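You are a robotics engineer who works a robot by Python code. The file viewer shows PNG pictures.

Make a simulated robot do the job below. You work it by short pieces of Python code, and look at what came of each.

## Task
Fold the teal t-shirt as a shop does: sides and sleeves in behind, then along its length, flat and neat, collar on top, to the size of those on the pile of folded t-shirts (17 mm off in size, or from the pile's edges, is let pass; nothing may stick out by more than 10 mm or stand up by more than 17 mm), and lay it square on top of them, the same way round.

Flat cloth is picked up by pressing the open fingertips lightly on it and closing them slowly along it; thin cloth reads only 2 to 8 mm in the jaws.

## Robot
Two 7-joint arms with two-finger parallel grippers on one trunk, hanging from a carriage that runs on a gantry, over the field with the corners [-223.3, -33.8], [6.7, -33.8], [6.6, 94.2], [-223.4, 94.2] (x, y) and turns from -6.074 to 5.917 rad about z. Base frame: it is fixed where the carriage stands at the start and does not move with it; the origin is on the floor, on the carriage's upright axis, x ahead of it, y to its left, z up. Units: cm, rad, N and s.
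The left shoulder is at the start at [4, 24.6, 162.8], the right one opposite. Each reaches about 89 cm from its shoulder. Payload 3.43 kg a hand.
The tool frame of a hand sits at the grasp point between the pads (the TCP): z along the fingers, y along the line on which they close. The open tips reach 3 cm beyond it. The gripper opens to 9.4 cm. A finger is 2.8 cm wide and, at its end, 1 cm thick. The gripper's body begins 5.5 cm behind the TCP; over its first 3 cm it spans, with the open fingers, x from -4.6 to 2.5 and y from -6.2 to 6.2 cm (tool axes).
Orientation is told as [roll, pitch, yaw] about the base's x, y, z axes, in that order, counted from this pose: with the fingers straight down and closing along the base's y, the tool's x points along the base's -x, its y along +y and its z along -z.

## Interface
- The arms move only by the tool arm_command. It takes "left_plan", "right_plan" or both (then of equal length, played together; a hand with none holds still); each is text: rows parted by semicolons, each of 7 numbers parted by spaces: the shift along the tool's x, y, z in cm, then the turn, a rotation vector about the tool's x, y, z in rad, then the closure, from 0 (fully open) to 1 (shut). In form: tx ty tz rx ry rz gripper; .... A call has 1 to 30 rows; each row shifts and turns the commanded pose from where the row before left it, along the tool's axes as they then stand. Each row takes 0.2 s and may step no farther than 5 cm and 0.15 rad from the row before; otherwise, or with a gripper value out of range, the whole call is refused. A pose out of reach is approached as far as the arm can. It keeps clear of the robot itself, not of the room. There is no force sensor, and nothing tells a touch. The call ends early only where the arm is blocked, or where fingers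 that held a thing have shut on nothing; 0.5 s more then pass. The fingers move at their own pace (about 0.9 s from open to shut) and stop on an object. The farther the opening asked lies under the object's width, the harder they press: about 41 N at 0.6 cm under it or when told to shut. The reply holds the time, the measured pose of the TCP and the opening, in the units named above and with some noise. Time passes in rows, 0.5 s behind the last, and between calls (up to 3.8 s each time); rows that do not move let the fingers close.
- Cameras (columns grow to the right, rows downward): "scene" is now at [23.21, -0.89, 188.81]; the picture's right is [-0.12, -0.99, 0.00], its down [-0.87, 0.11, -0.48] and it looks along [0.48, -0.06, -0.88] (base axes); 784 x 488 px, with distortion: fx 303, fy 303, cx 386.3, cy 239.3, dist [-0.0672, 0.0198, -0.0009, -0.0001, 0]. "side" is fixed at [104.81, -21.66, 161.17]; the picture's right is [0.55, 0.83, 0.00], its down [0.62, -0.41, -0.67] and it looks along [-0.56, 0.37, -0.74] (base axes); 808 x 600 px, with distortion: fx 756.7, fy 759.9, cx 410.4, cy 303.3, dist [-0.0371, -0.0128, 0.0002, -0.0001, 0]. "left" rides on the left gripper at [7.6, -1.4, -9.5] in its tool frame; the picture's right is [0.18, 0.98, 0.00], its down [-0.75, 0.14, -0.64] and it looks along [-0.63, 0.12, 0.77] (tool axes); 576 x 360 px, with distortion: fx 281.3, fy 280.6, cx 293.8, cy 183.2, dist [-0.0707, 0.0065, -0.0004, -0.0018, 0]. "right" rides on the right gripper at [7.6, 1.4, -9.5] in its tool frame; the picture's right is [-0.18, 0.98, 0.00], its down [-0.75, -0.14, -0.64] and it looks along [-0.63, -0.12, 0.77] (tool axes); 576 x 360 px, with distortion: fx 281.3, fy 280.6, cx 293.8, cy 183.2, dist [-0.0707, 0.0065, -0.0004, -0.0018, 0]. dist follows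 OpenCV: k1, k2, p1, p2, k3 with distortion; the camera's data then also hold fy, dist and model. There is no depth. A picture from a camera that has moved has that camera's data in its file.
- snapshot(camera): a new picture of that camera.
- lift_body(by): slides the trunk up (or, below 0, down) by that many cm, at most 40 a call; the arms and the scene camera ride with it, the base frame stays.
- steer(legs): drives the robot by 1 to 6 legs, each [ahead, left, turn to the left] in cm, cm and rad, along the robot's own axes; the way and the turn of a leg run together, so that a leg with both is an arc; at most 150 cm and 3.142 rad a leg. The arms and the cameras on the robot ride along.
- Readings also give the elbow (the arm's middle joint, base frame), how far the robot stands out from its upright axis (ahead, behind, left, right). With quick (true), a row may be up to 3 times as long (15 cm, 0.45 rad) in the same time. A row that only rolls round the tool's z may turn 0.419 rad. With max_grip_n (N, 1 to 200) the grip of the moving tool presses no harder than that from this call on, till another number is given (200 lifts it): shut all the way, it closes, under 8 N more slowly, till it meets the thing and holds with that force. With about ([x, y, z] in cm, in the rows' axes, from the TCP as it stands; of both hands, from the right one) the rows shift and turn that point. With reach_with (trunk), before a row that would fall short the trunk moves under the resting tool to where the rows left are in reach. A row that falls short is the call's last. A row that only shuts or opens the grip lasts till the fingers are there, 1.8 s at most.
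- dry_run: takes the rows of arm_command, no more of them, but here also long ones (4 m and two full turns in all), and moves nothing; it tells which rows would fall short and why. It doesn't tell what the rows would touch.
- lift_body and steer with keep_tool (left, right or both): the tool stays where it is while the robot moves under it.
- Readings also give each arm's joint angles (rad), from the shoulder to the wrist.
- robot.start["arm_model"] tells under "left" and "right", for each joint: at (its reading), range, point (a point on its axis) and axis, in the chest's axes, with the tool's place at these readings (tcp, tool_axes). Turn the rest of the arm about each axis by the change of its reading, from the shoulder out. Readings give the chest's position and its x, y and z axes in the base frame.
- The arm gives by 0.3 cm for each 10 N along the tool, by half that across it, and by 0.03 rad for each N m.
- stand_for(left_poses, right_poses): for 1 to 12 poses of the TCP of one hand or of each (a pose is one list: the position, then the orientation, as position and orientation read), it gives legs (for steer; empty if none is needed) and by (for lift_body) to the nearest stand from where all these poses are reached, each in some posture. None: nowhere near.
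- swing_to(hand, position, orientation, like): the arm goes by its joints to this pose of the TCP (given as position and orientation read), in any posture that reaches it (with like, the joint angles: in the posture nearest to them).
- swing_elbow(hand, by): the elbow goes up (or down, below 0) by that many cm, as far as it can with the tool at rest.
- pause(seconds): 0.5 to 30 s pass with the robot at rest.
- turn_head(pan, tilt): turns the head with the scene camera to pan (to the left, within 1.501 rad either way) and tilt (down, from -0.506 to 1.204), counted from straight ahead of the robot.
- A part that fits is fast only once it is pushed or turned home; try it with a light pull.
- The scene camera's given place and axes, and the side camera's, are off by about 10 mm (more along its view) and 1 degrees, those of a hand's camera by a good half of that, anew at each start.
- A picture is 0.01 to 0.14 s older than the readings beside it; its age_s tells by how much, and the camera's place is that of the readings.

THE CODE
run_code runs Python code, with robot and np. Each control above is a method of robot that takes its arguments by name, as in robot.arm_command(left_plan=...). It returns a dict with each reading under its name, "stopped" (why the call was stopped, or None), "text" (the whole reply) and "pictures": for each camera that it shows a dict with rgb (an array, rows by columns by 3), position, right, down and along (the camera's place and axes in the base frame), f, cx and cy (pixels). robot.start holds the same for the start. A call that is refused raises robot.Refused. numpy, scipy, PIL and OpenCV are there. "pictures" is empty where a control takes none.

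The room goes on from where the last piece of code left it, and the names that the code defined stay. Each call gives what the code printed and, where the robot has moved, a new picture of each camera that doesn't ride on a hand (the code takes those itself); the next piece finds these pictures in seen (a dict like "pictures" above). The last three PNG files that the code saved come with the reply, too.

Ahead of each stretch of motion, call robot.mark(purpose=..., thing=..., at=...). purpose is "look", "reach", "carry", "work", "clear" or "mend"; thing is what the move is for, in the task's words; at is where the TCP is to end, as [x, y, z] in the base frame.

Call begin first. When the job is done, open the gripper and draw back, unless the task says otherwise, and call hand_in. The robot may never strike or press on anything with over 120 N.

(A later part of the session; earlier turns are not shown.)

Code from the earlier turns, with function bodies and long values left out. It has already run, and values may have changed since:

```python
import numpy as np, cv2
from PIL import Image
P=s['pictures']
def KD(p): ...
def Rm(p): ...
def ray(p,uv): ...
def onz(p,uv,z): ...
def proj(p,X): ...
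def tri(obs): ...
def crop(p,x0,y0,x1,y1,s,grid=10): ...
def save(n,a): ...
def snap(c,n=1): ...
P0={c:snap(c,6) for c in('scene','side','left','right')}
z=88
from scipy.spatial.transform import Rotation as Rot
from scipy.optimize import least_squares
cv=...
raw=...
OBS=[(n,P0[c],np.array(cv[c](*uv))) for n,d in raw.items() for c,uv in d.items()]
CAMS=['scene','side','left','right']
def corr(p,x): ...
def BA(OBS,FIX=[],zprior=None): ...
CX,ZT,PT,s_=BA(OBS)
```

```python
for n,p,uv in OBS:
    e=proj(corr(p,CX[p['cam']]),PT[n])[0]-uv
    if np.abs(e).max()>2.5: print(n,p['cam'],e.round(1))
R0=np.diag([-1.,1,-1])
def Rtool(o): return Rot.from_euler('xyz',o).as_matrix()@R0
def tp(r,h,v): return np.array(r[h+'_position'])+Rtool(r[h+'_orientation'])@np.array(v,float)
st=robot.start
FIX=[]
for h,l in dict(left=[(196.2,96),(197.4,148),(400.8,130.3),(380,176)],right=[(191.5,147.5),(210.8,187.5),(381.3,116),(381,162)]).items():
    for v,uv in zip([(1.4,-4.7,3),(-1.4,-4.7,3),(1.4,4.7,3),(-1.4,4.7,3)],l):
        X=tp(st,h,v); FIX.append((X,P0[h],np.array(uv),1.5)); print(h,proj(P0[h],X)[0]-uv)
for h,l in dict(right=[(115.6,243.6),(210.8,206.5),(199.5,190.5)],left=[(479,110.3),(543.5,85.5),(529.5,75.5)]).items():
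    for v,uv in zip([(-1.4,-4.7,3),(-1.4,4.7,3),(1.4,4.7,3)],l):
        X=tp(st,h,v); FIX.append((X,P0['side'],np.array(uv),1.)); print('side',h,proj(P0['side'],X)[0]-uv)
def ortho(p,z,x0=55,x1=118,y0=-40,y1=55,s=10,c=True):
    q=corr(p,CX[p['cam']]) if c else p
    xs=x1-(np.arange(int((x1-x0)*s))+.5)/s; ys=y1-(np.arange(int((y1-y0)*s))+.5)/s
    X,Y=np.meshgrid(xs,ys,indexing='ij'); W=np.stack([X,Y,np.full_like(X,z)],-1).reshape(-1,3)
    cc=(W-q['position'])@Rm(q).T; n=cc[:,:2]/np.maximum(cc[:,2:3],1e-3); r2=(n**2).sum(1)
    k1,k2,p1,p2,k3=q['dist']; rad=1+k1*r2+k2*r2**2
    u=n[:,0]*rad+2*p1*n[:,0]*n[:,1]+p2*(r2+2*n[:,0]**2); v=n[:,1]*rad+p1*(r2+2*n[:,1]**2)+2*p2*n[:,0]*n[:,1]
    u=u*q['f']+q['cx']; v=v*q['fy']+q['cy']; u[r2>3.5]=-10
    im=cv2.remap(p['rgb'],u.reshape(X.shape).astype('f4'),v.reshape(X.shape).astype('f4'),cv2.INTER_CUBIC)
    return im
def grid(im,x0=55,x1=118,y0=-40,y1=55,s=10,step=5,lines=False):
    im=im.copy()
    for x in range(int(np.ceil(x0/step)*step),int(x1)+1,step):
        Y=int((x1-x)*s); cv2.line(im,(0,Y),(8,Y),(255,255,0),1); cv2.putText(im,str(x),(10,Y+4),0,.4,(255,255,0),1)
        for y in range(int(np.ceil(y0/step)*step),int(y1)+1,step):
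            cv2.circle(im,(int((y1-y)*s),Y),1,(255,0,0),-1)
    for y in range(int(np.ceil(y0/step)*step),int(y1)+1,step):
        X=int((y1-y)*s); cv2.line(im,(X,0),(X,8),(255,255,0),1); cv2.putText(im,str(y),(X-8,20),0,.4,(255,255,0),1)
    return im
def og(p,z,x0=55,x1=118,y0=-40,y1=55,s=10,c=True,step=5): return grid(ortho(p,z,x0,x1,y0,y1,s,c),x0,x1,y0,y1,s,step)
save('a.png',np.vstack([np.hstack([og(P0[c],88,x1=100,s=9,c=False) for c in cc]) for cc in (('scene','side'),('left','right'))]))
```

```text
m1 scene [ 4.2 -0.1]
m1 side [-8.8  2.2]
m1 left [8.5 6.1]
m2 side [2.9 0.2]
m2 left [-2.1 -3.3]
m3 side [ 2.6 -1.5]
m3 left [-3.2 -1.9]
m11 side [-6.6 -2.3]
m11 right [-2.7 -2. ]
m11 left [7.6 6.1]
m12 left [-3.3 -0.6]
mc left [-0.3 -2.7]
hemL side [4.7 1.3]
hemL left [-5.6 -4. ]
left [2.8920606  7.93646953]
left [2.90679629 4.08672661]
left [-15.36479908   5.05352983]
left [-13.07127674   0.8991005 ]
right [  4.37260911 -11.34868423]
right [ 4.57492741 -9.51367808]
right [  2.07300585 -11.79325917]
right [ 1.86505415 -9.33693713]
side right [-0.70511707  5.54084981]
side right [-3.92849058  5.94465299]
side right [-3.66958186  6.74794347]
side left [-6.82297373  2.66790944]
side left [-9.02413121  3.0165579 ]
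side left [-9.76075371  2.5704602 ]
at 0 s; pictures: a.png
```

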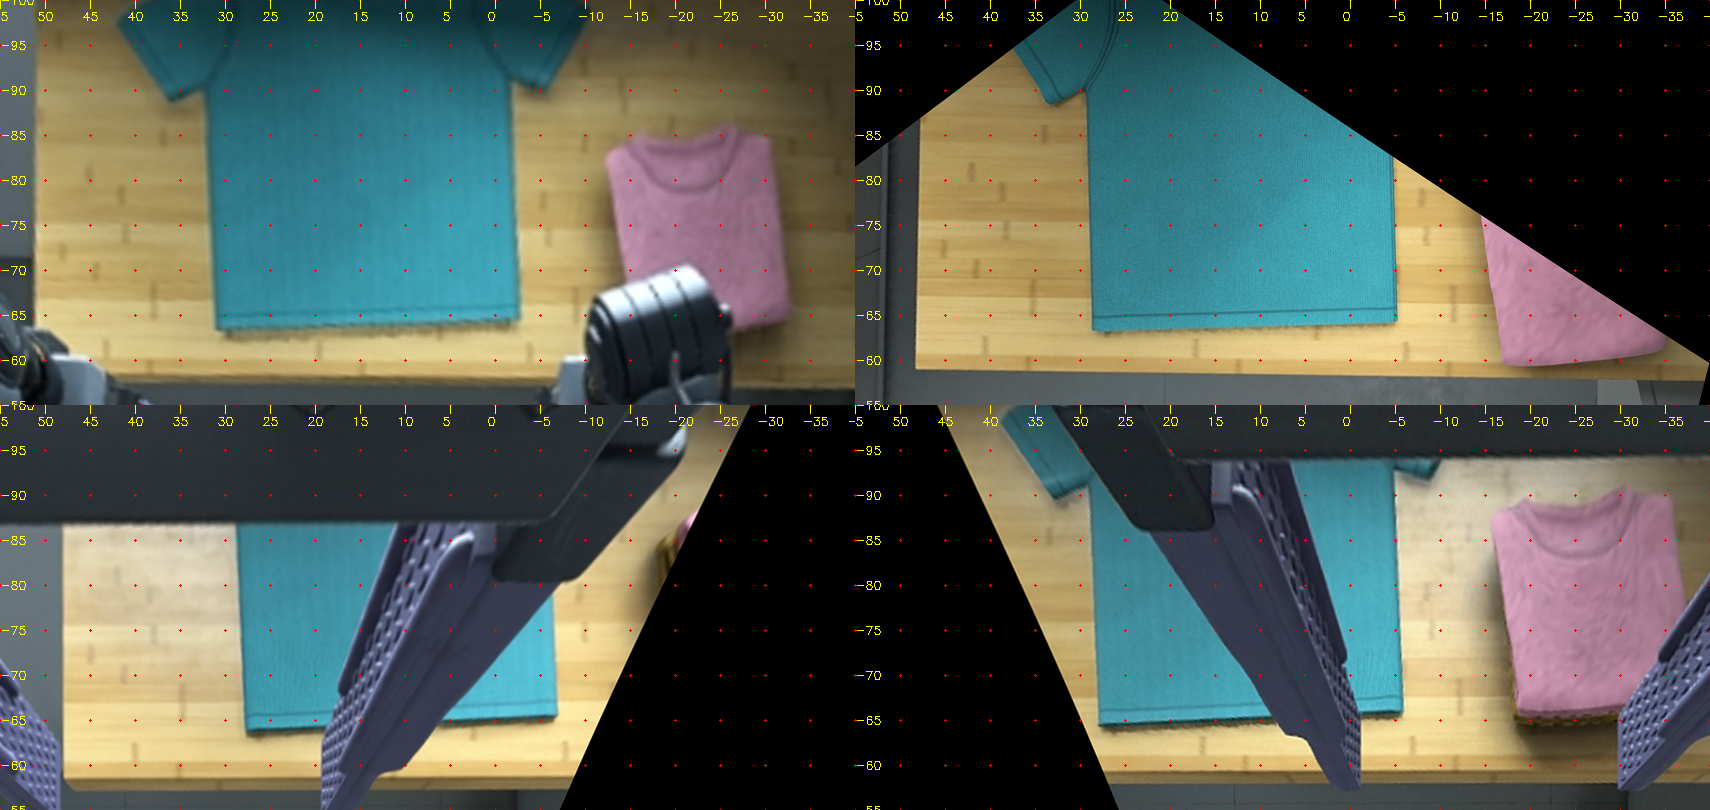

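```python
OBS=[o for o in OBS if not(o[0] in('m1','m11') and o[1]['cam']=='left')]
CX,ZT,PT,s_=BA(OBS,FIX)
for c in CX: print(c,CX[c].round(3))
for n in PT: 
    if n[0]!='m' or n=='mc': print(n,PT[n].round(2))
for n,p,uv in OBS:
    e=proj(corr(p,CX[p['cam']]),PT[n])[0]-uv
    if np.abs(e).max()>1.2: print(n,p['cam'],e.round(1))
for X,p,uv,sg in FIX: print(p['cam'],(proj(corr(p,CX[p['cam']]),X)[0]-uv).round(1))
save('a.png',np.vstack([np.hstack([og(P0[c],ZT,x1=100,s=9) for c in cc]) for cc in (('scene','side'),('left','right'))]))
save('b.png',og(P0['scene'],ZT+.5,s=16))
```

```text
rms 0.21817717560697025 zt 88.41563793341918 +- 0.1134979374635662
scene [ 0.365 -0.2    1.375  0.005  0.019 -0.011]
side [ 0.177  0.001  0.932 -0.003 -0.008 -0.013]
left [-2.76e-01  3.60e-02  1.24e+00  1.00e-03 -3.00e-03  4.00e-03]
right [ 0.053 -0.561  0.096 -0.001  0.008  0.004]
hemL [63.37 27.51 88.8 ]
hemR [64.81 -5.55 88.61]
mc [58.61 46.95 88.41]
pitL [89.48 28.71 88.96]
pitR [90.9  -4.58 88.87]
slL [87.79 32.19 89.2 ]
suL [96.27 38.18 88.94]
left [ 0.2 -0.3]
left [0.9 1.2]
left [-0.6 -0.3]
left [-1.2 -0.4]
right [ 0.  -0.6]
right [0.8 0.4]
right [-0.9 -1. ]
right [-1.   0.5]
side [ 1.2 -0.9]
side [-0.6  0.3]
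side [-0.1  0.8]
side [ 1.  -0.7]
side [-0.   0.1]
side [-0.8 -0.6]
at 0 s; pictures: a.png, b.png
```

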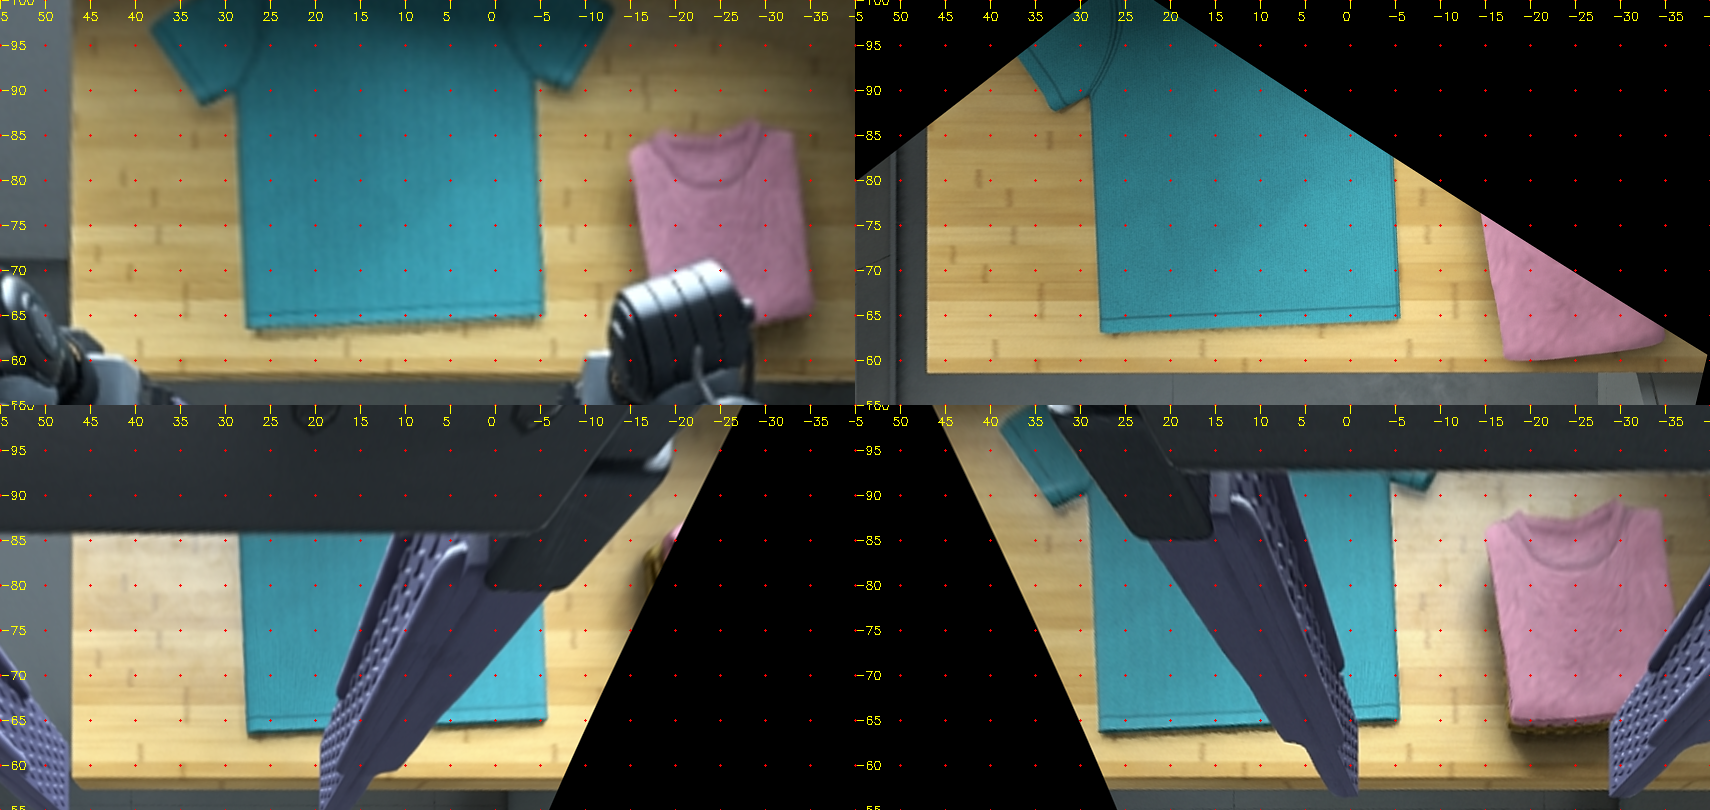

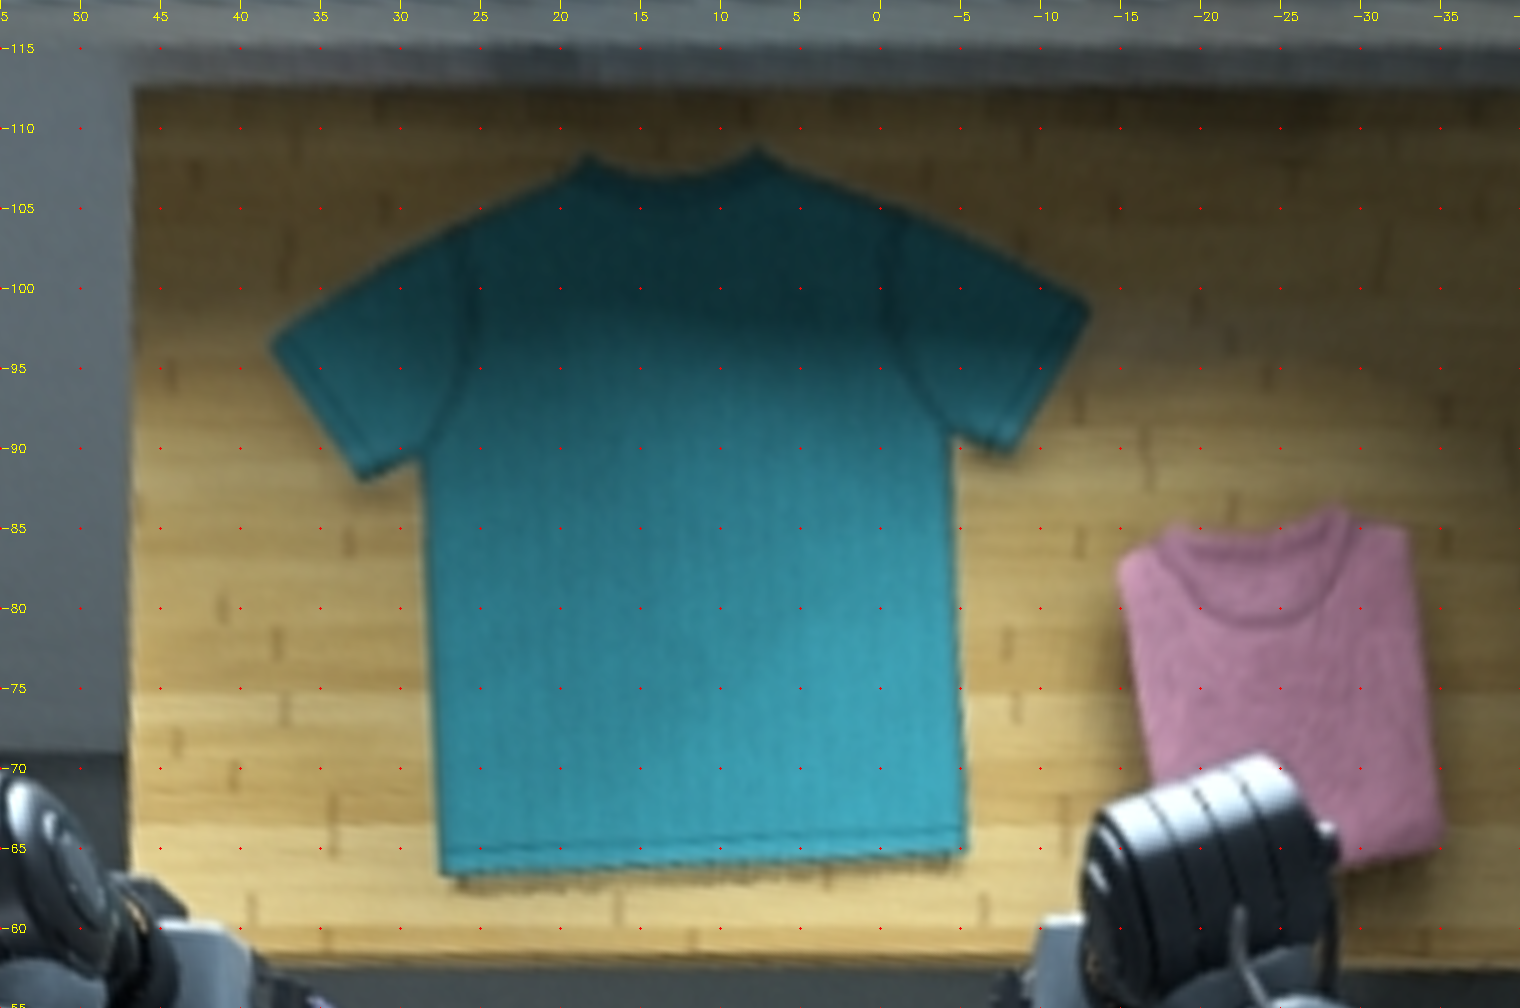

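```python
C0={c:corr(P0[c],CX[c]) for c in P0}
b=lambda X,Y:(380+(X+.5)/7-.5,150+(Y+.5)/7-.5)
for n,(a1,a2) in dict(TL=((122,551),(568,697)),TR=((438,490),(232,759)),cL=((172,510),(512,727)),cR=((360,475),(322,762)),neck=((285,601),(388,667))).items():
    print(n,tri([(C0['scene'],b(*a1)),(C0['right'],cv['right'](*a2))]))
print('BL',tri([(C0['side'],cv['side'](432,530)),(C0['right'],cv['right'](425,405))]))
print('BR',tri([(C0['side'],cv['side'](106,740)),(C0['scene'],b(558,803))]))
save('a.png',np.hstack([og(P0[c],91.6,57,90,-40,-10,18) for c in('scene','side','right')]))
save('b.png',crop(P0['right'],195,160,325,280,10,5))
Image.fromarray(P0['scene']['rgb']).resize((1568,976),Image.LANCZOS).save('c.png')
```

```text
TL (array([ 80.9584148 , -14.45103466,  92.06465704]), [array([-0.,  0.]), array([-0.,  0.])])
TR (array([ 83.04323083, -31.92620082,  91.94663399]), [array([-0.3, -0.1]), array([-0.5, -0. ])])
cL (array([ 83.48297206, -17.55591292,  91.61779664]), [array([ 0., -0.]), array([ 0., -0.])])
cR (array([ 84.71136348, -27.87474919,  91.55438382]), [array([-0.6, -0.1]), array([-1.1, -0. ])])
neck (array([ 77.03246767, -22.34726514,  92.08050207]), [array([-0.4, -0. ]), array([-0.9,  0. ])])
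BL (array([ 62.41865993, -17.18357499,  91.81275255]), [array([ 0.7, -0.2]), array([-0.5,  0. ])])
BR (array([ 64.2419977 , -34.32272695,  91.60047816]), [array([ 0.9, -0.2]), array([ 0.2, -0. ])])
at 0 s; pictures: a.png, b.png, c.png
```

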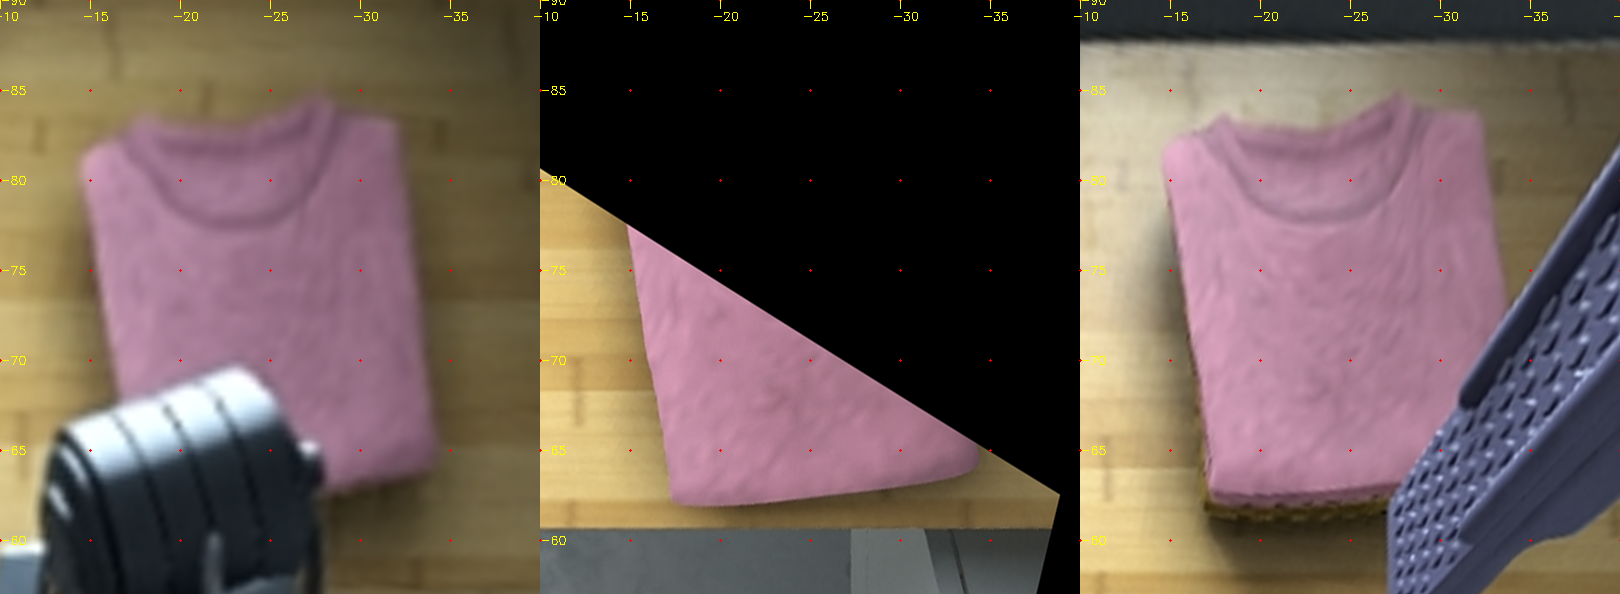

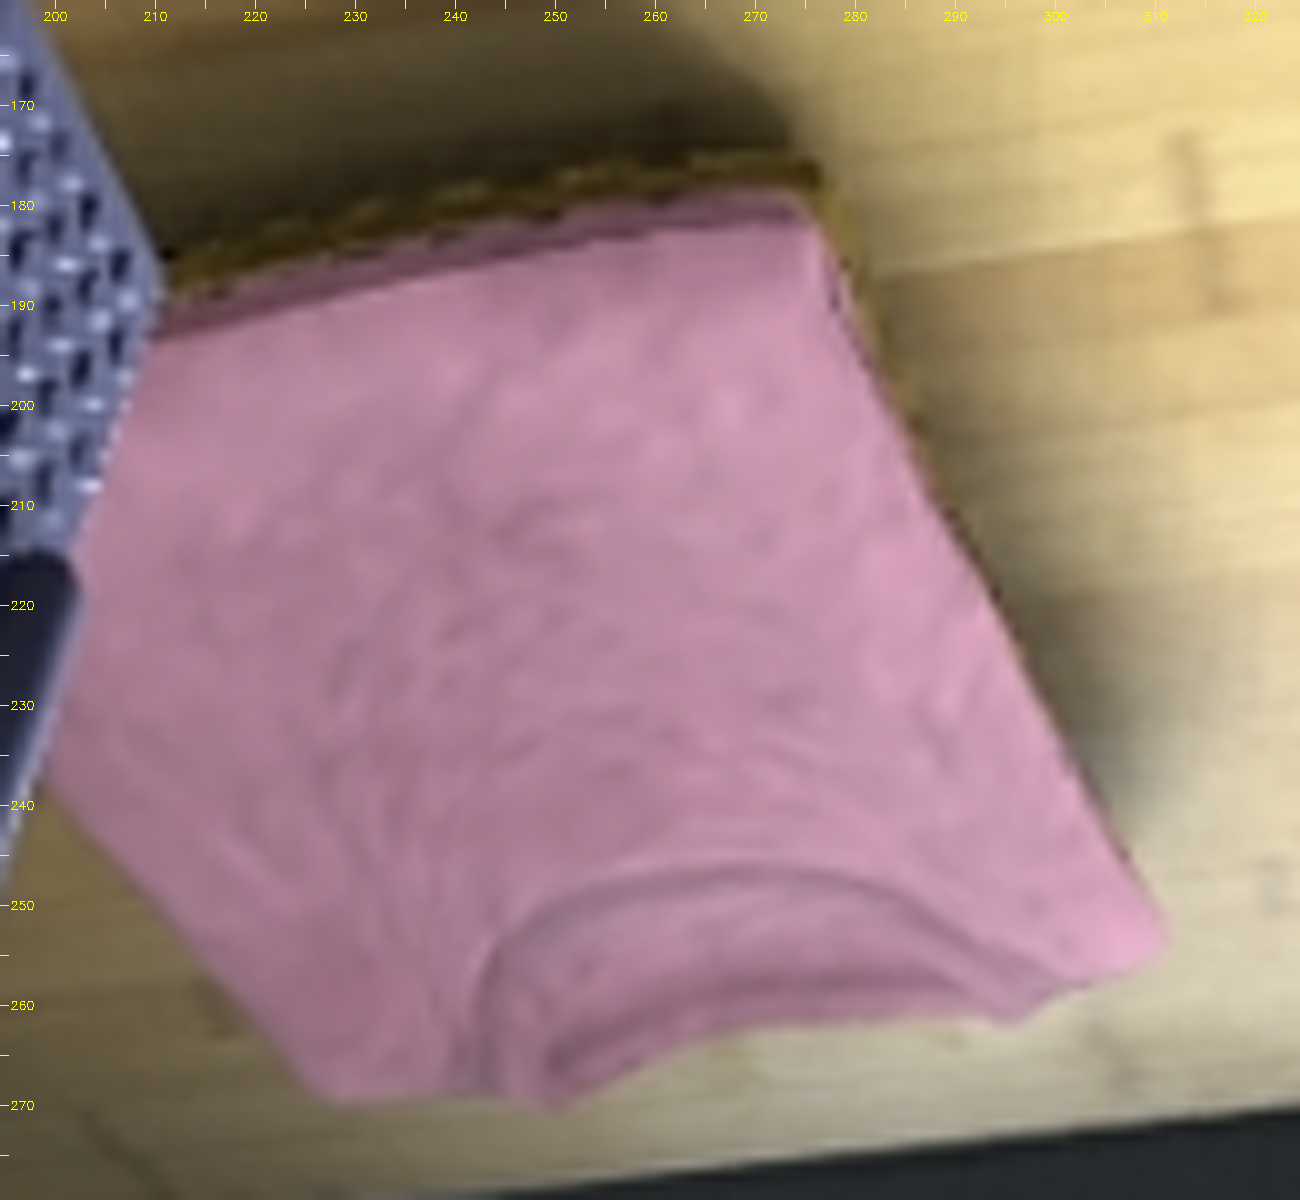

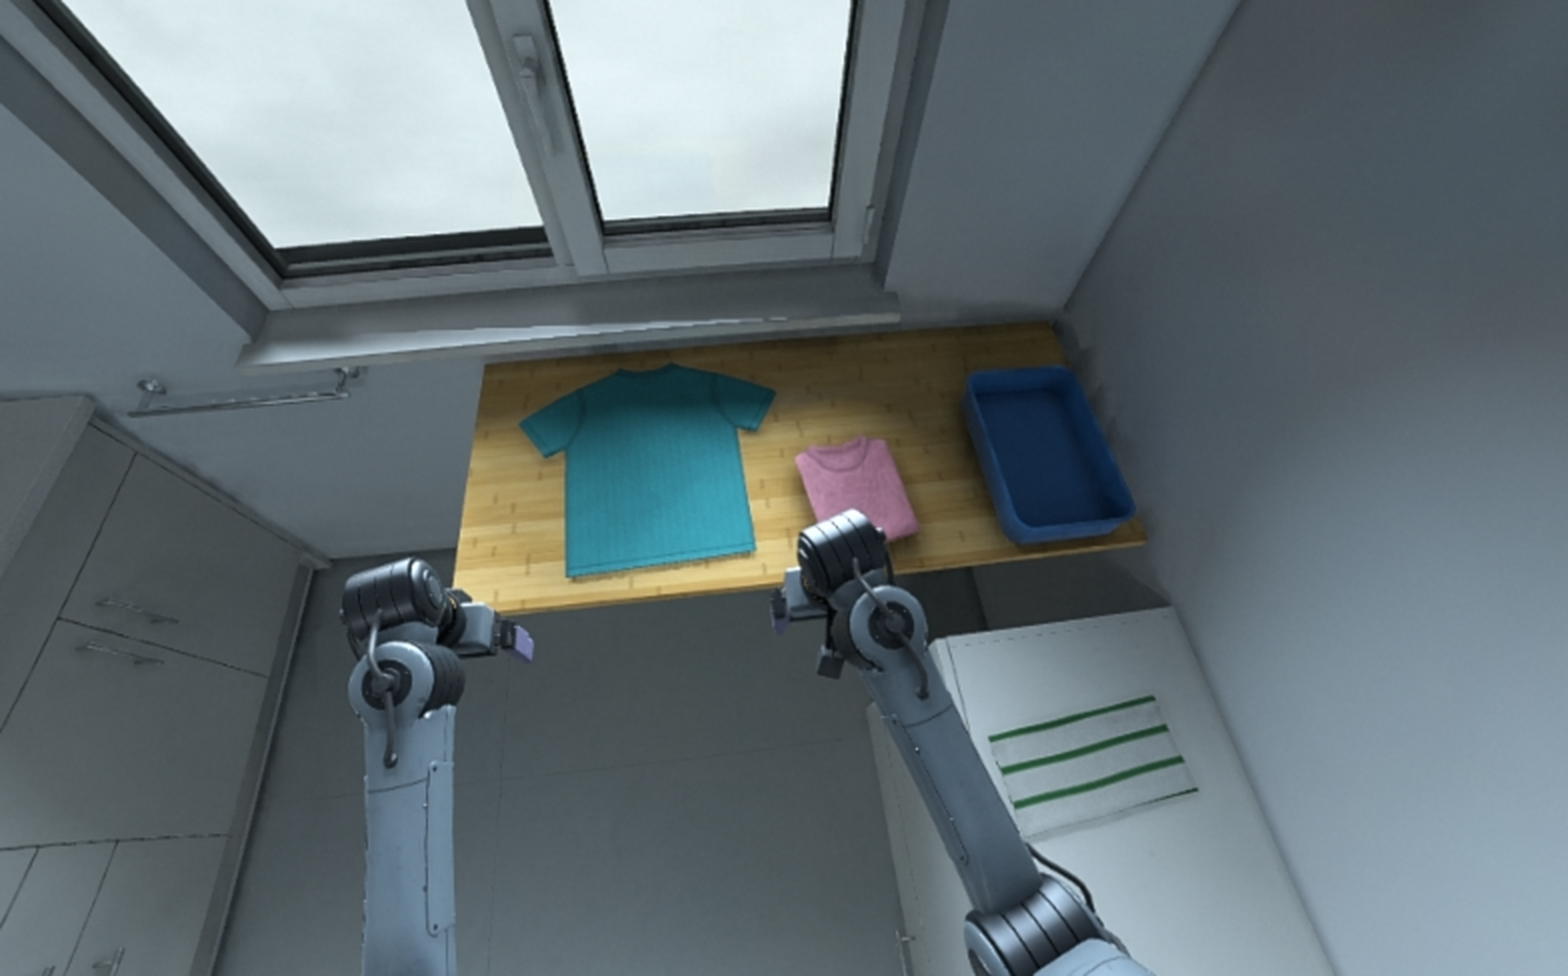

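```python
AM=robot.start['arm_model']
def rodr(a,t):
    K=np.array([[0,-a[2],a[1]],[a[2],0,-a[0]],[-a[1],a[0],0]]); return np.eye(3)+np.sin(t)*K+(1-np.cos(t))*K@K
def FK(h,q):
    m=AM[h]; R=np.eye(3); t=np.zeros(3); pts=[]; axs=[]
    for i in range(7):
        a=np.array(m['axis'][i]); a=a/np.linalg.norm(a); p=np.array(m['point'][i])
        pts.append(R@p+t); axs.append(R@a)
        Ri=rodr(a,q[i]-m['at'][i]); t=R@(p-Ri@p)+t; R=R@Ri
    return R@np.array(m['tcp'])+t, R@np.array(m['tool_axes']).T, np.array(pts), np.array(axs)
def chest(st_): # x,y,heading,z
    return np.array([st_[0],st_[1],st_[3]]),rodr([0,0,1],st_[2])
def IK(h,p,R,st_,q0,w=0.02):
    c,Rc=chest(st_); pl=Rc.T@(np.array(p)-c); Rl=Rc.T@R; lo,hi=np.array(AM[h]['range']).T; lo=lo+.03; hi=hi-.03
    q0=np.clip(q0,lo+1e-3,hi-1e-3)
    def f(q):
        t,Rr,_,_=FK(h,q); return np.r_[t-pl,30*Rot.from_matrix(Rr@Rl.T).as_rotvec(),w*(q-q0)]
    def J(q):
        t,Rr,pts,axs=FK(h,q); return np.vstack([np.cross(axs,t-pts).T,30*axs.T,w*np.eye(7)])
    s=least_squares(f,q0,J,bounds=(lo,hi),max_nfev=60)
    pts=FK(h,s.x)[2]@Rc.T+c
    return s.x,np.linalg.norm(s.fun[:6]),pts
for h in AM:
    t,R,pts,_=FK(h,AM[h]['at']); print(h,np.linalg.norm(pts[3]-pts[1]),np.linalg.norm(pts[5]-pts[3]))
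    print(max(np.linalg.norm(FK(h,[0,0,0,e,0,0,0])[2][5]-pts[1]) for e in np.linspace(0.035,.6,20)))
for z in(85,88,92): print(z,onz(C0['scene'],[(465.5,320.5),(585,304),(433,352),(478,440)],z).round(1))
print(tri([(C0['scene'],(465.5,320.5)),(C0['right'],(131,84))]))
print('sill',[onz(C0['scene'],[(449.5,157),(449.5,161),(450,147),(300,168)],z).round(1) for z in(95,100,105)])
save('a.png',crop(P0['right'],0,0,300,200,4,20))
```

```text
left 34.02481594366089 36.196135152803265
70.27941999037971
right 34.01785707536558 36.25362602554398
70.2753952743171
85 [[ 46.  -33.7  85. ]
 [ 46.1 -78.8  85. ]
 [ 37.3 -20.6  85. ]
 [ 11.  -29.1  85. ]]
88 [[ 45.4 -32.8  88. ]
 [ 45.5 -76.5  88. ]
 [ 36.9 -20.   88. ]
 [ 11.4 -28.2  88. ]]
92 [[ 44.5 -31.5  92. ]
 [ 44.6 -73.5  92. ]
 [ 36.4 -19.3  92. ]
 [ 11.9 -27.2  92. ]]
(array([ 45.47338662, -32.58063345,  88.52579892]), [array([-0.2, -0.5]), array([-0.7, -1.3])])
sill [array([[111.5, -40.9,  95. ],
       [109.2, -40.3,  95. ],
       [117.2, -42.4,  95. ],
       [111.7,  21. ,  95. ]]), array([[106.7, -38.7, 100. ],
       [104.6, -38.2, 100. ],
       [112.2, -40.2, 100. ],
       [107. ,  19.8, 100. ]]), array([[102. , -36.6, 105. ],
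       [100. , -36.1, 105. ],
       [107.1, -38. , 105. ],
       [102.2,  18.6, 105. ]])]
at 0 s; pictures: a.png
```

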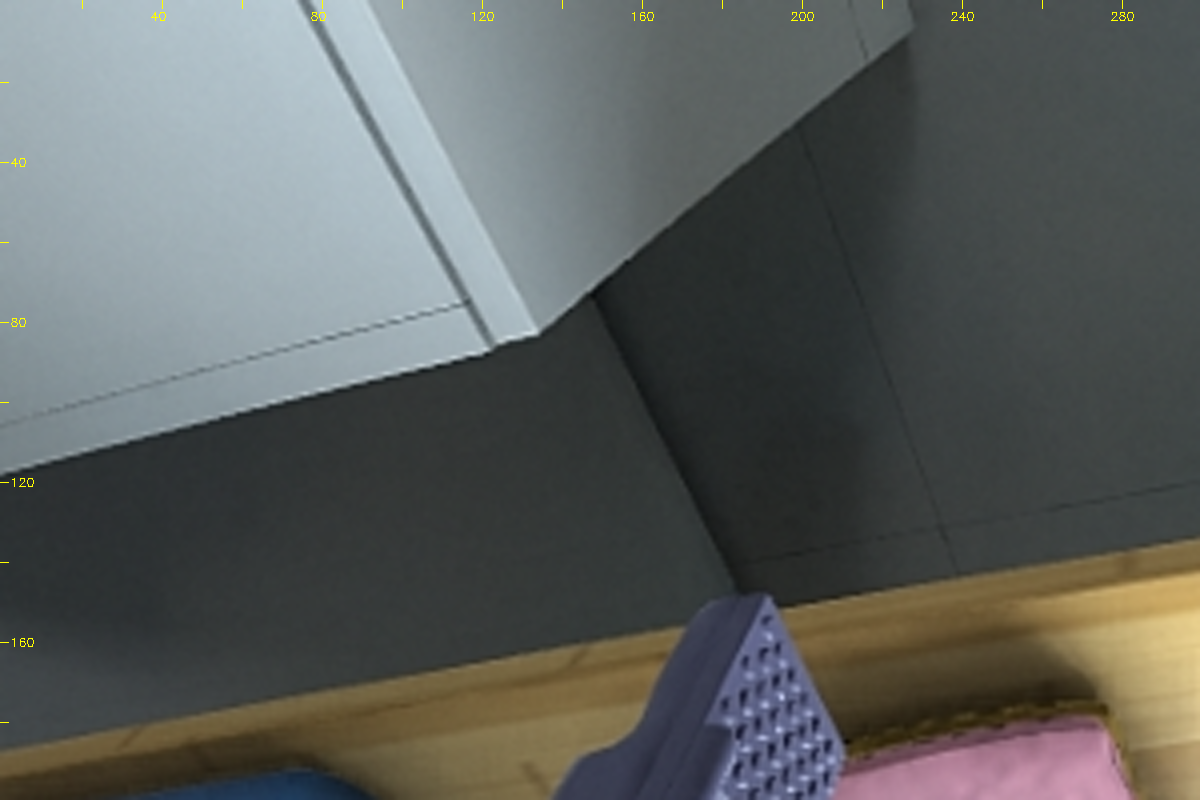

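```python
def Rx(a): return rodr([1,0,0],a)
def Ry(a): return rodr([0,1,0],a)
def Rz(a): return rodr([0,0,1],a)
D=np.pi/180
def Rt(tilt=0,roll=0,yaw=0,lean=0):
    # tilt: fingers forward; roll: about the fingers; lean: about base x; yaw: about base z
    return Rz(yaw)@Rx(lean)@Ry(-tilt)@R0@Rz(roll)
def tcp_from_tip(tip,R): return np.array(tip,float)-3*R[:,2]
def spheres(h,q,st_):
    c,Rc=chest(st_); t,R,pts,_=FK(h,q); t=Rc@t+c; R=Rc@R; pts=pts@Rc.T+c
    S=[(pts[1]+(pts[3]-pts[1])*a,5) for a in np.linspace(0,1,6)]+[(pts[3]+(pts[4]-pts[3])*a,4.5) for a in np.linspace(0,1,7)]+[(pts[4],5.5),(pts[5],5.5),(pts[6],4.5)]
    S+=[(t+R@np.array(v),r) for v,r in [((-1,3,-8),4),((-1,-3,-8),4),((7.6,0,-10),3),((0,0,-3),2.5),((0,0,1),2)]]
    return np.array([s[0] for s in S]),np.array([s[1] for s in S])
def clearance(ql,qr,st_):
    a,ra=spheres('left',ql,st_); b,rb=spheres('right',qr,st_)
    return (np.linalg.norm(a[:,None]-b[None],axis=2)-ra[:,None]-rb[None]).min()
def foldtest(sg,st_,tilt,htilt=90,verbose=False):
    far,near=('left','right') if sg>0 else('right','left')
    q={far:np.array([1.2,0,0,.6,0,-1,0.]),near:np.array([.3,0,0,1.3,0,0,0.])}
    worst=0;cl=99
    for a in np.linspace(0,np.pi,7):
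        R1=Rt(tilt*D,lean=0); p1=tcp_from_tip((87,11+sg*(8.8+14.7*np.cos(a)),88.6+12.5*np.sin(a)+a/3+1.4*np.sin(tilt*D)),R1)
        R2=Rt(htilt*D,roll=sg*(a-np.pi/2)); p2=tcp_from_tip((58.2,11+sg*(8.8+6.3*np.cos(a)),88.7+5.5*np.sin(a)+a/3),R2)
        q[far],e1,pt1=IK(far,p1,R1,st_,q[far]); q[near],e2,pt2=IK(near,p2,R2,st_,q[near])
        c=clearance(q['left'],q['right'],st_); worst=max(worst,e1,e2); cl=min(cl,c)
        if verbose: print(round(a,1),q[far].round(2),round(e1,2),q[near].round(2),round(e2,2),round(c,1),pt2[3].round())
    return round(worst,2),round(cl,1)
for z in(114,120,126):
  for tilt in(35,45):
    print(z,tilt,[(y,hd,foldtest(1,(6.5,y,hd*D,z),tilt)) for y,hd in((11,0),(5,0),(11,-10),(15,-15))])
foldtest(1,(6.5,11,0,120),42,verbose=True)
```

```text
114 35 [(11, 0, (np.float64(0.77), np.float64(2.1))), (5, 0, (np.float64(1.68), np.float64(0.5))), (11, -10, (np.float64(0.0), np.float64(-0.6))), (15, -15, (np.float64(0.0), np.float64(0.6)))]
114 45 [(11, 0, (np.float64(0.0), np.float64(-0.3))), (5, 0, (np.float64(1.68), np.float64(-2.2))), (11, -10, (np.float64(0.0), np.float64(-1.8))), (15, -15, (np.float64(0.0), np.float64(0.8)))]
120 35 [(11, 0, (np.float64(1.36), np.float64(4.5))), (5, 0, (np.float64(1.9), np.float64(2.8))), (11, -10, (np.float64(0.0), np.float64(1.7))), (15, -15, (np.float64(0.0), np.float64(2.5)))]
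120 45 [(11, 0, (np.float64(0.0), np.float64(1.9))), (5, 0, (np.float64(1.9), np.float64(-0.7))), (11, -10, (np.float64(0.0), np.float64(-0.6))), (15, -15, (np.float64(0.0), np.float64(1.3)))]
126 35 [(11, 0, (np.float64(2.44), np.float64(7.7))), (5, 0, (np.float64(2.93), np.float64(5.6))), (11, -10, (np.float64(0.98), np.float64(4.3))), (15, -15, (np.float64(0.0), np.float64(4.9)))]
126 45 [(11, 0, (np.float64(0.66), np.float64(6.8))), (5, 0, (np.float64(2.93), np.float64(2.2))), (11, -10, (np.float64(0.98), np.float64(1.9))), (15, -15, (np.float64(0.0), np.float64(3.3)))]
0.0 [ 0.79 -0.01 -0.02  1.07  0.02 -1.13  0.01] 0.0 [ 0.25 -0.3  -1.25  1.24  1.26 -0.15 -1.55] 0.0 2.8 [19. -1. 90.]
0.5 [ 0.86 -0.02 -0.07  1.14  0.05 -1.27  0.02] 0.0 [ 0.2  -0.29 -1.17  1.39  1.2  -0.12 -1.17] 0.0 2.4 [18. -1. 89.]
1.0 [ 0.94 -0.06 -0.18  1.13  0.11 -1.34  0.08] 0.0 [ 0.12 -0.27 -1.09  1.55  1.12 -0.11 -0.77] 0.0 3.2 [16. -2. 88.]
1.6 [ 1.02 -0.14 -0.31  1.04  0.18 -1.35  0.16] 0.0 [ 0.04 -0.23 -1.01  1.69  1.02 -0.1  -0.33] 0.0 4.1 [13. -3. 88.]
2.1 [ 1.08 -0.22 -0.42  0.87  0.17 -1.27  0.3 ] 0.0 [-0.05 -0.2  -0.91  1.78  0.9  -0.08  0.16] 0.0 5.0 [11. -5. 87.]
2.6 [ 1.14 -0.3  -0.51  0.64  0.11 -1.13  0.48] 0.0 [-0.14 -0.19 -0.81  1.81  0.77 -0.04  0.68] 0.0 6.7 [ 8. -5. 87.]
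3.1 [ 1.21 -0.37 -0.57  0.31  0.03 -0.9   0.65] 0.0 [-0.22 -0.23 -0.71  1.78  0.64  0.04  1.2 ] 0.0 9.4 [ 6. -4. 88.]
at 0 s; pictures: none, as the robot has not moved
```

```python
from scipy.spatial.transform import Slerp
from scipy.interpolate import PchipInterpolator
LAST=robot.start; CMD={}; GR={'left':0.,'right':0.}
def sync(r=None,hands=('left','right')):
    r=r or LAST
    for h in hands: CMD[h]=(np.array(r[h+'_position'],float),Rtool(r[h+'_orientation']))
def show(r):
    print('t',r['t'],'stopped',r['stopped'],'base',r['robot x, y, heading'],'chest',r['chest position'])
    for h in('left','right'): print(' ',h,r[h+'_position'],r[h+'_orientation'],'w',r[h+'_grip_width'],'q',r[h+'_joint angles'],'elb',r[h+'_elbow'])
def stand(r=None):
    r=r or LAST; b=r['robot x, y, heading']; return (b[0],b[1],b[2],r['chest position'][2])
def g_of(w): return float(np.clip(1-w/9.4,0,1))
def rows_of(h,seq,start=None):
    p,R=start or CMD[h]; out=[]
    for p2,R2,g in seq:
        d=R.T@(np.array(p2)-p); rv=Rot.from_matrix(R.T@R2).as_rotvec()
        out.append(' '.join('%.4f'%v for v in[*d,*rv,g])); p,R=np.array(p2,float),R2
    return '; '.join(out)
def path(h,way,n,ease=True,start=None,g0=None):
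    """way: list of (p,R,g[,frac]); smooth path in n rows from the commanded pose"""
    p0,R0_=start or CMD[h]; P=[p0]+[np.array(w[0],float) for w in way]; Rs=[R0_]+[w[1] for w in way]; G=[GR[h] if g0 is None else g0]+[w[2] for w in way]
    if all(len(w)>3 for w in way): s=np.r_[0,[w[3] for w in way]]
    else:
        s=np.r_[0,np.cumsum([max(np.linalg.norm(P[i+1]-P[i])/4,Rot.from_matrix(Rs[i].T@Rs[i+1]).magnitude()/.12,1e-3) for i in range(len(way))])]; s=s/s[-1]
    t=np.arange(1,n+1)/n
    if ease: t=t-0.55*np.sin(2*np.pi*t)/(2*np.pi)
    t=np.clip(t,0,1)
    pp=PchipInterpolator(s,np.array(P))(t); rr=Slerp(s,Rot.from_matrix(np.array(Rs)))(t).as_matrix(); gg=np.interp(t,s,G)
    return list(zip(pp,rr,gg))
def hold(h,n,g=None): return [(CMD[h][0],CMD[h][1],GR[h] if g is None else g)]*n
def steps(h,seq):
    p,R=CMD[h]; a=b=0
    for p2,R2,g in seq:
        a=max(a,np.linalg.norm(p2-p)); b=max(b,Rot.from_matrix(R.T@R2).magnitude()); p,R=p2,R2
    return round(a,2),round(b,3)
def go(left=None,right=None,quiet=False,**kw):
    global LAST
    S={h:s for h,s in(('left',left),('right',right)) if s is not None}; n=max(len(s) for s in S.values())
    for h in S: S[h]=list(S[h])+[S[h][-1]]*(n-len(S[h]))
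    for i in range(0,n,30):
        r=robot.arm_command(**{h+'_plan':rows_of(h,S[h][i:i+30]) for h in S},**kw); LAST=r
        for h in S:
            e=S[h][i:i+30][-1]; CMD[h]=(np.array(e[0],float),e[1]); GR[h]=e[2]
        if r['stopped']: print('STOPPED',r['text']); break
    if not quiet: show(r)
    for h in S: print('  err',h,(np.array(r[h+'_position'])-CMD[h][0]).round(2),round(Rot.from_matrix(Rtool(r[h+'_orientation']).T@CMD[h][1]).magnitude(),3))
    return r
def dry(left=None,right=None):
    S={h:s for h,s in(('left',left),('right',right)) if s is not None}
    print(robot.dry_run(**{h+'_plan':rows_of(h,S[h]) for h in S})['text'])
HEM=np.array([64.09,10.98]); AX=np.array([np.cos(2.5*D),np.sin(2.5*D)]); LAT=np.array([-AX[1],AX[0]])
def uvw(u,v,z): return np.r_[HEM+u*LAT+v*AX,z]
Rd=Rt(yaw=2.5*D)
robot.mark(purpose='reach',thing='teal t-shirt',at=list(uvw(10,6.2,97)))
LAST=robot.steer(legs=[[6.3,10.8,0]]); show(LAST); sync()
L=path('left',[(uvw(10,6.2,120),Rd,0)],10); R_=path('right',[(uvw(-10,6.2,120),Rd,0)],10)
print(steps('left',L),steps('right',R_)); dry(L,R_)
```

```text
t 1.5 stopped None base [6.24, 11.37, -0.007] chest [6.44, 10.96, 162.8]
  left [51.39, 41.46, 114.16] [0.0, 0.0, -0.004] w 9.41 q [0.061, 0.033, 0.098, 1.702, 0.138, -1.768, -0.236] elb [15.7, 37.0, 129.2]
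  right [51.28, -0.8, 114.86] [0.0, 0.0, -0.004] w 9.41 q [0.105, -0.038, -0.295, 1.667, -0.037, -1.778, 0.332] elb [16.9, -11.5, 129.5]
(np.float64(4.24), 0.007) (np.float64(3.06), 0.007)
every row is in reach
at 1 s; pictures: scene, side
```

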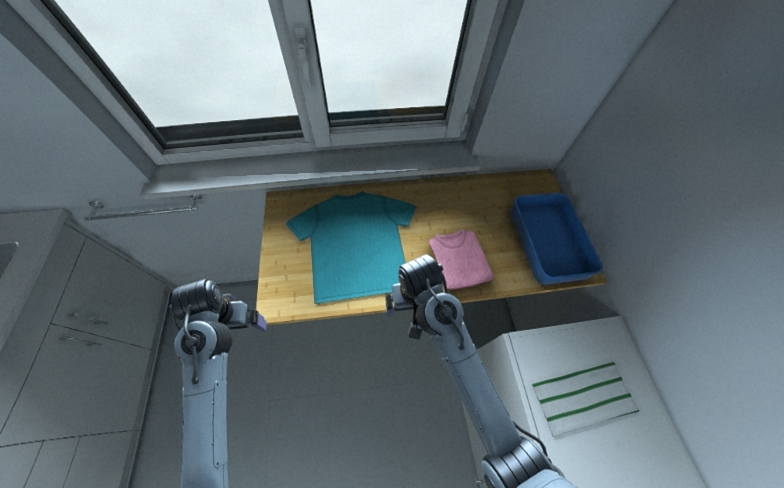

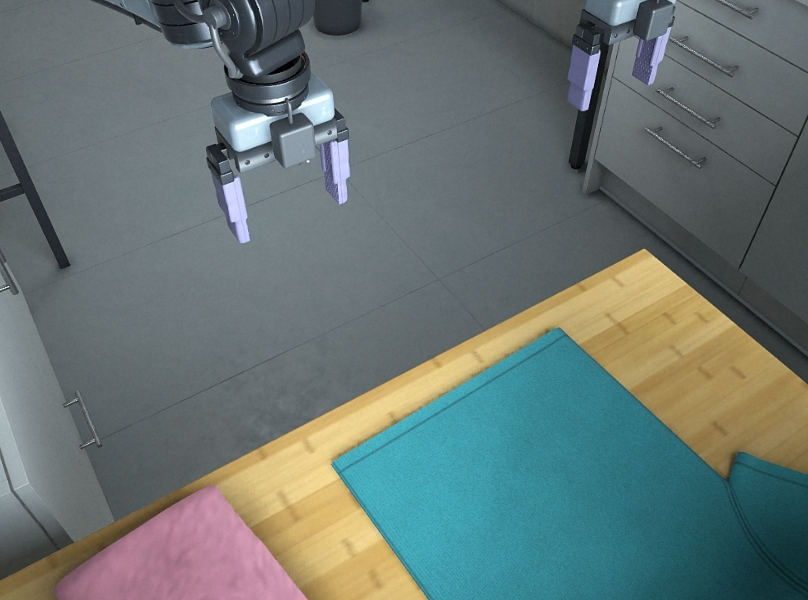

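```python
def stand(r=None):
    r=r or LAST; c=r['chest position']; a=r['chest axes'][0]; return (c[0],c[1],np.arctan2(a[1],a[0]),c[2])
P1={c:snap(c,5) for c in('scene','side','left','right')}; ST1=LAST
go(L,R_,quiet=True)
P2={c:snap(c,3) for c in('side','left','right')}; ST2=LAST
LAST=robot.lift_body(by=-23); show(LAST); sync()
P3={c:snap(c,4) for c in('scene','side','left','right')}; ST3=LAST
save('a.png',np.vstack([np.hstack([P2['left']['rgb'],P2['right']['rgb']]),np.hstack([P3['left']['rgb'],P3['right']['rgb']])]))
save('b.png',np.hstack([og(P3[c],ZT,55,95,-15,40,14) for c in('left','right')]))
save('c.png',np.hstack([og(P1['scene'],91.8,57,90,-40,-10,18),og(P1['right'],91.8,57,90,-40,-10,18),og(P2['right'],91.8,57,90,-40,-10,18)]))
```

```text
err left [ 0.02 -0.04  0.  ] 0.0
  err right [-0.    0.01  0.08] 0.006
t 7.3 stopped None base [6.27, 11.4, -0.007] chest [6.46, 10.98, 139.79]
  left [69.83, 21.27, 97.03] [0.0, 0.0, 0.044] w 9.41 q [0.714, -0.166, -0.211, 0.911, 0.22, -1.642, 0.096] elb [34.6, 29.3, 116.6]
  right [70.72, 1.32, 97.06] [-0.002, 0.003, 0.042] w 9.41 q [0.764, -0.169, -0.175, 0.827, -0.03, -1.611, 0.227] elb [35.7, -7.5, 117.9]
at 7 s; pictures: scene, side, a.png, b.png, c.png
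```

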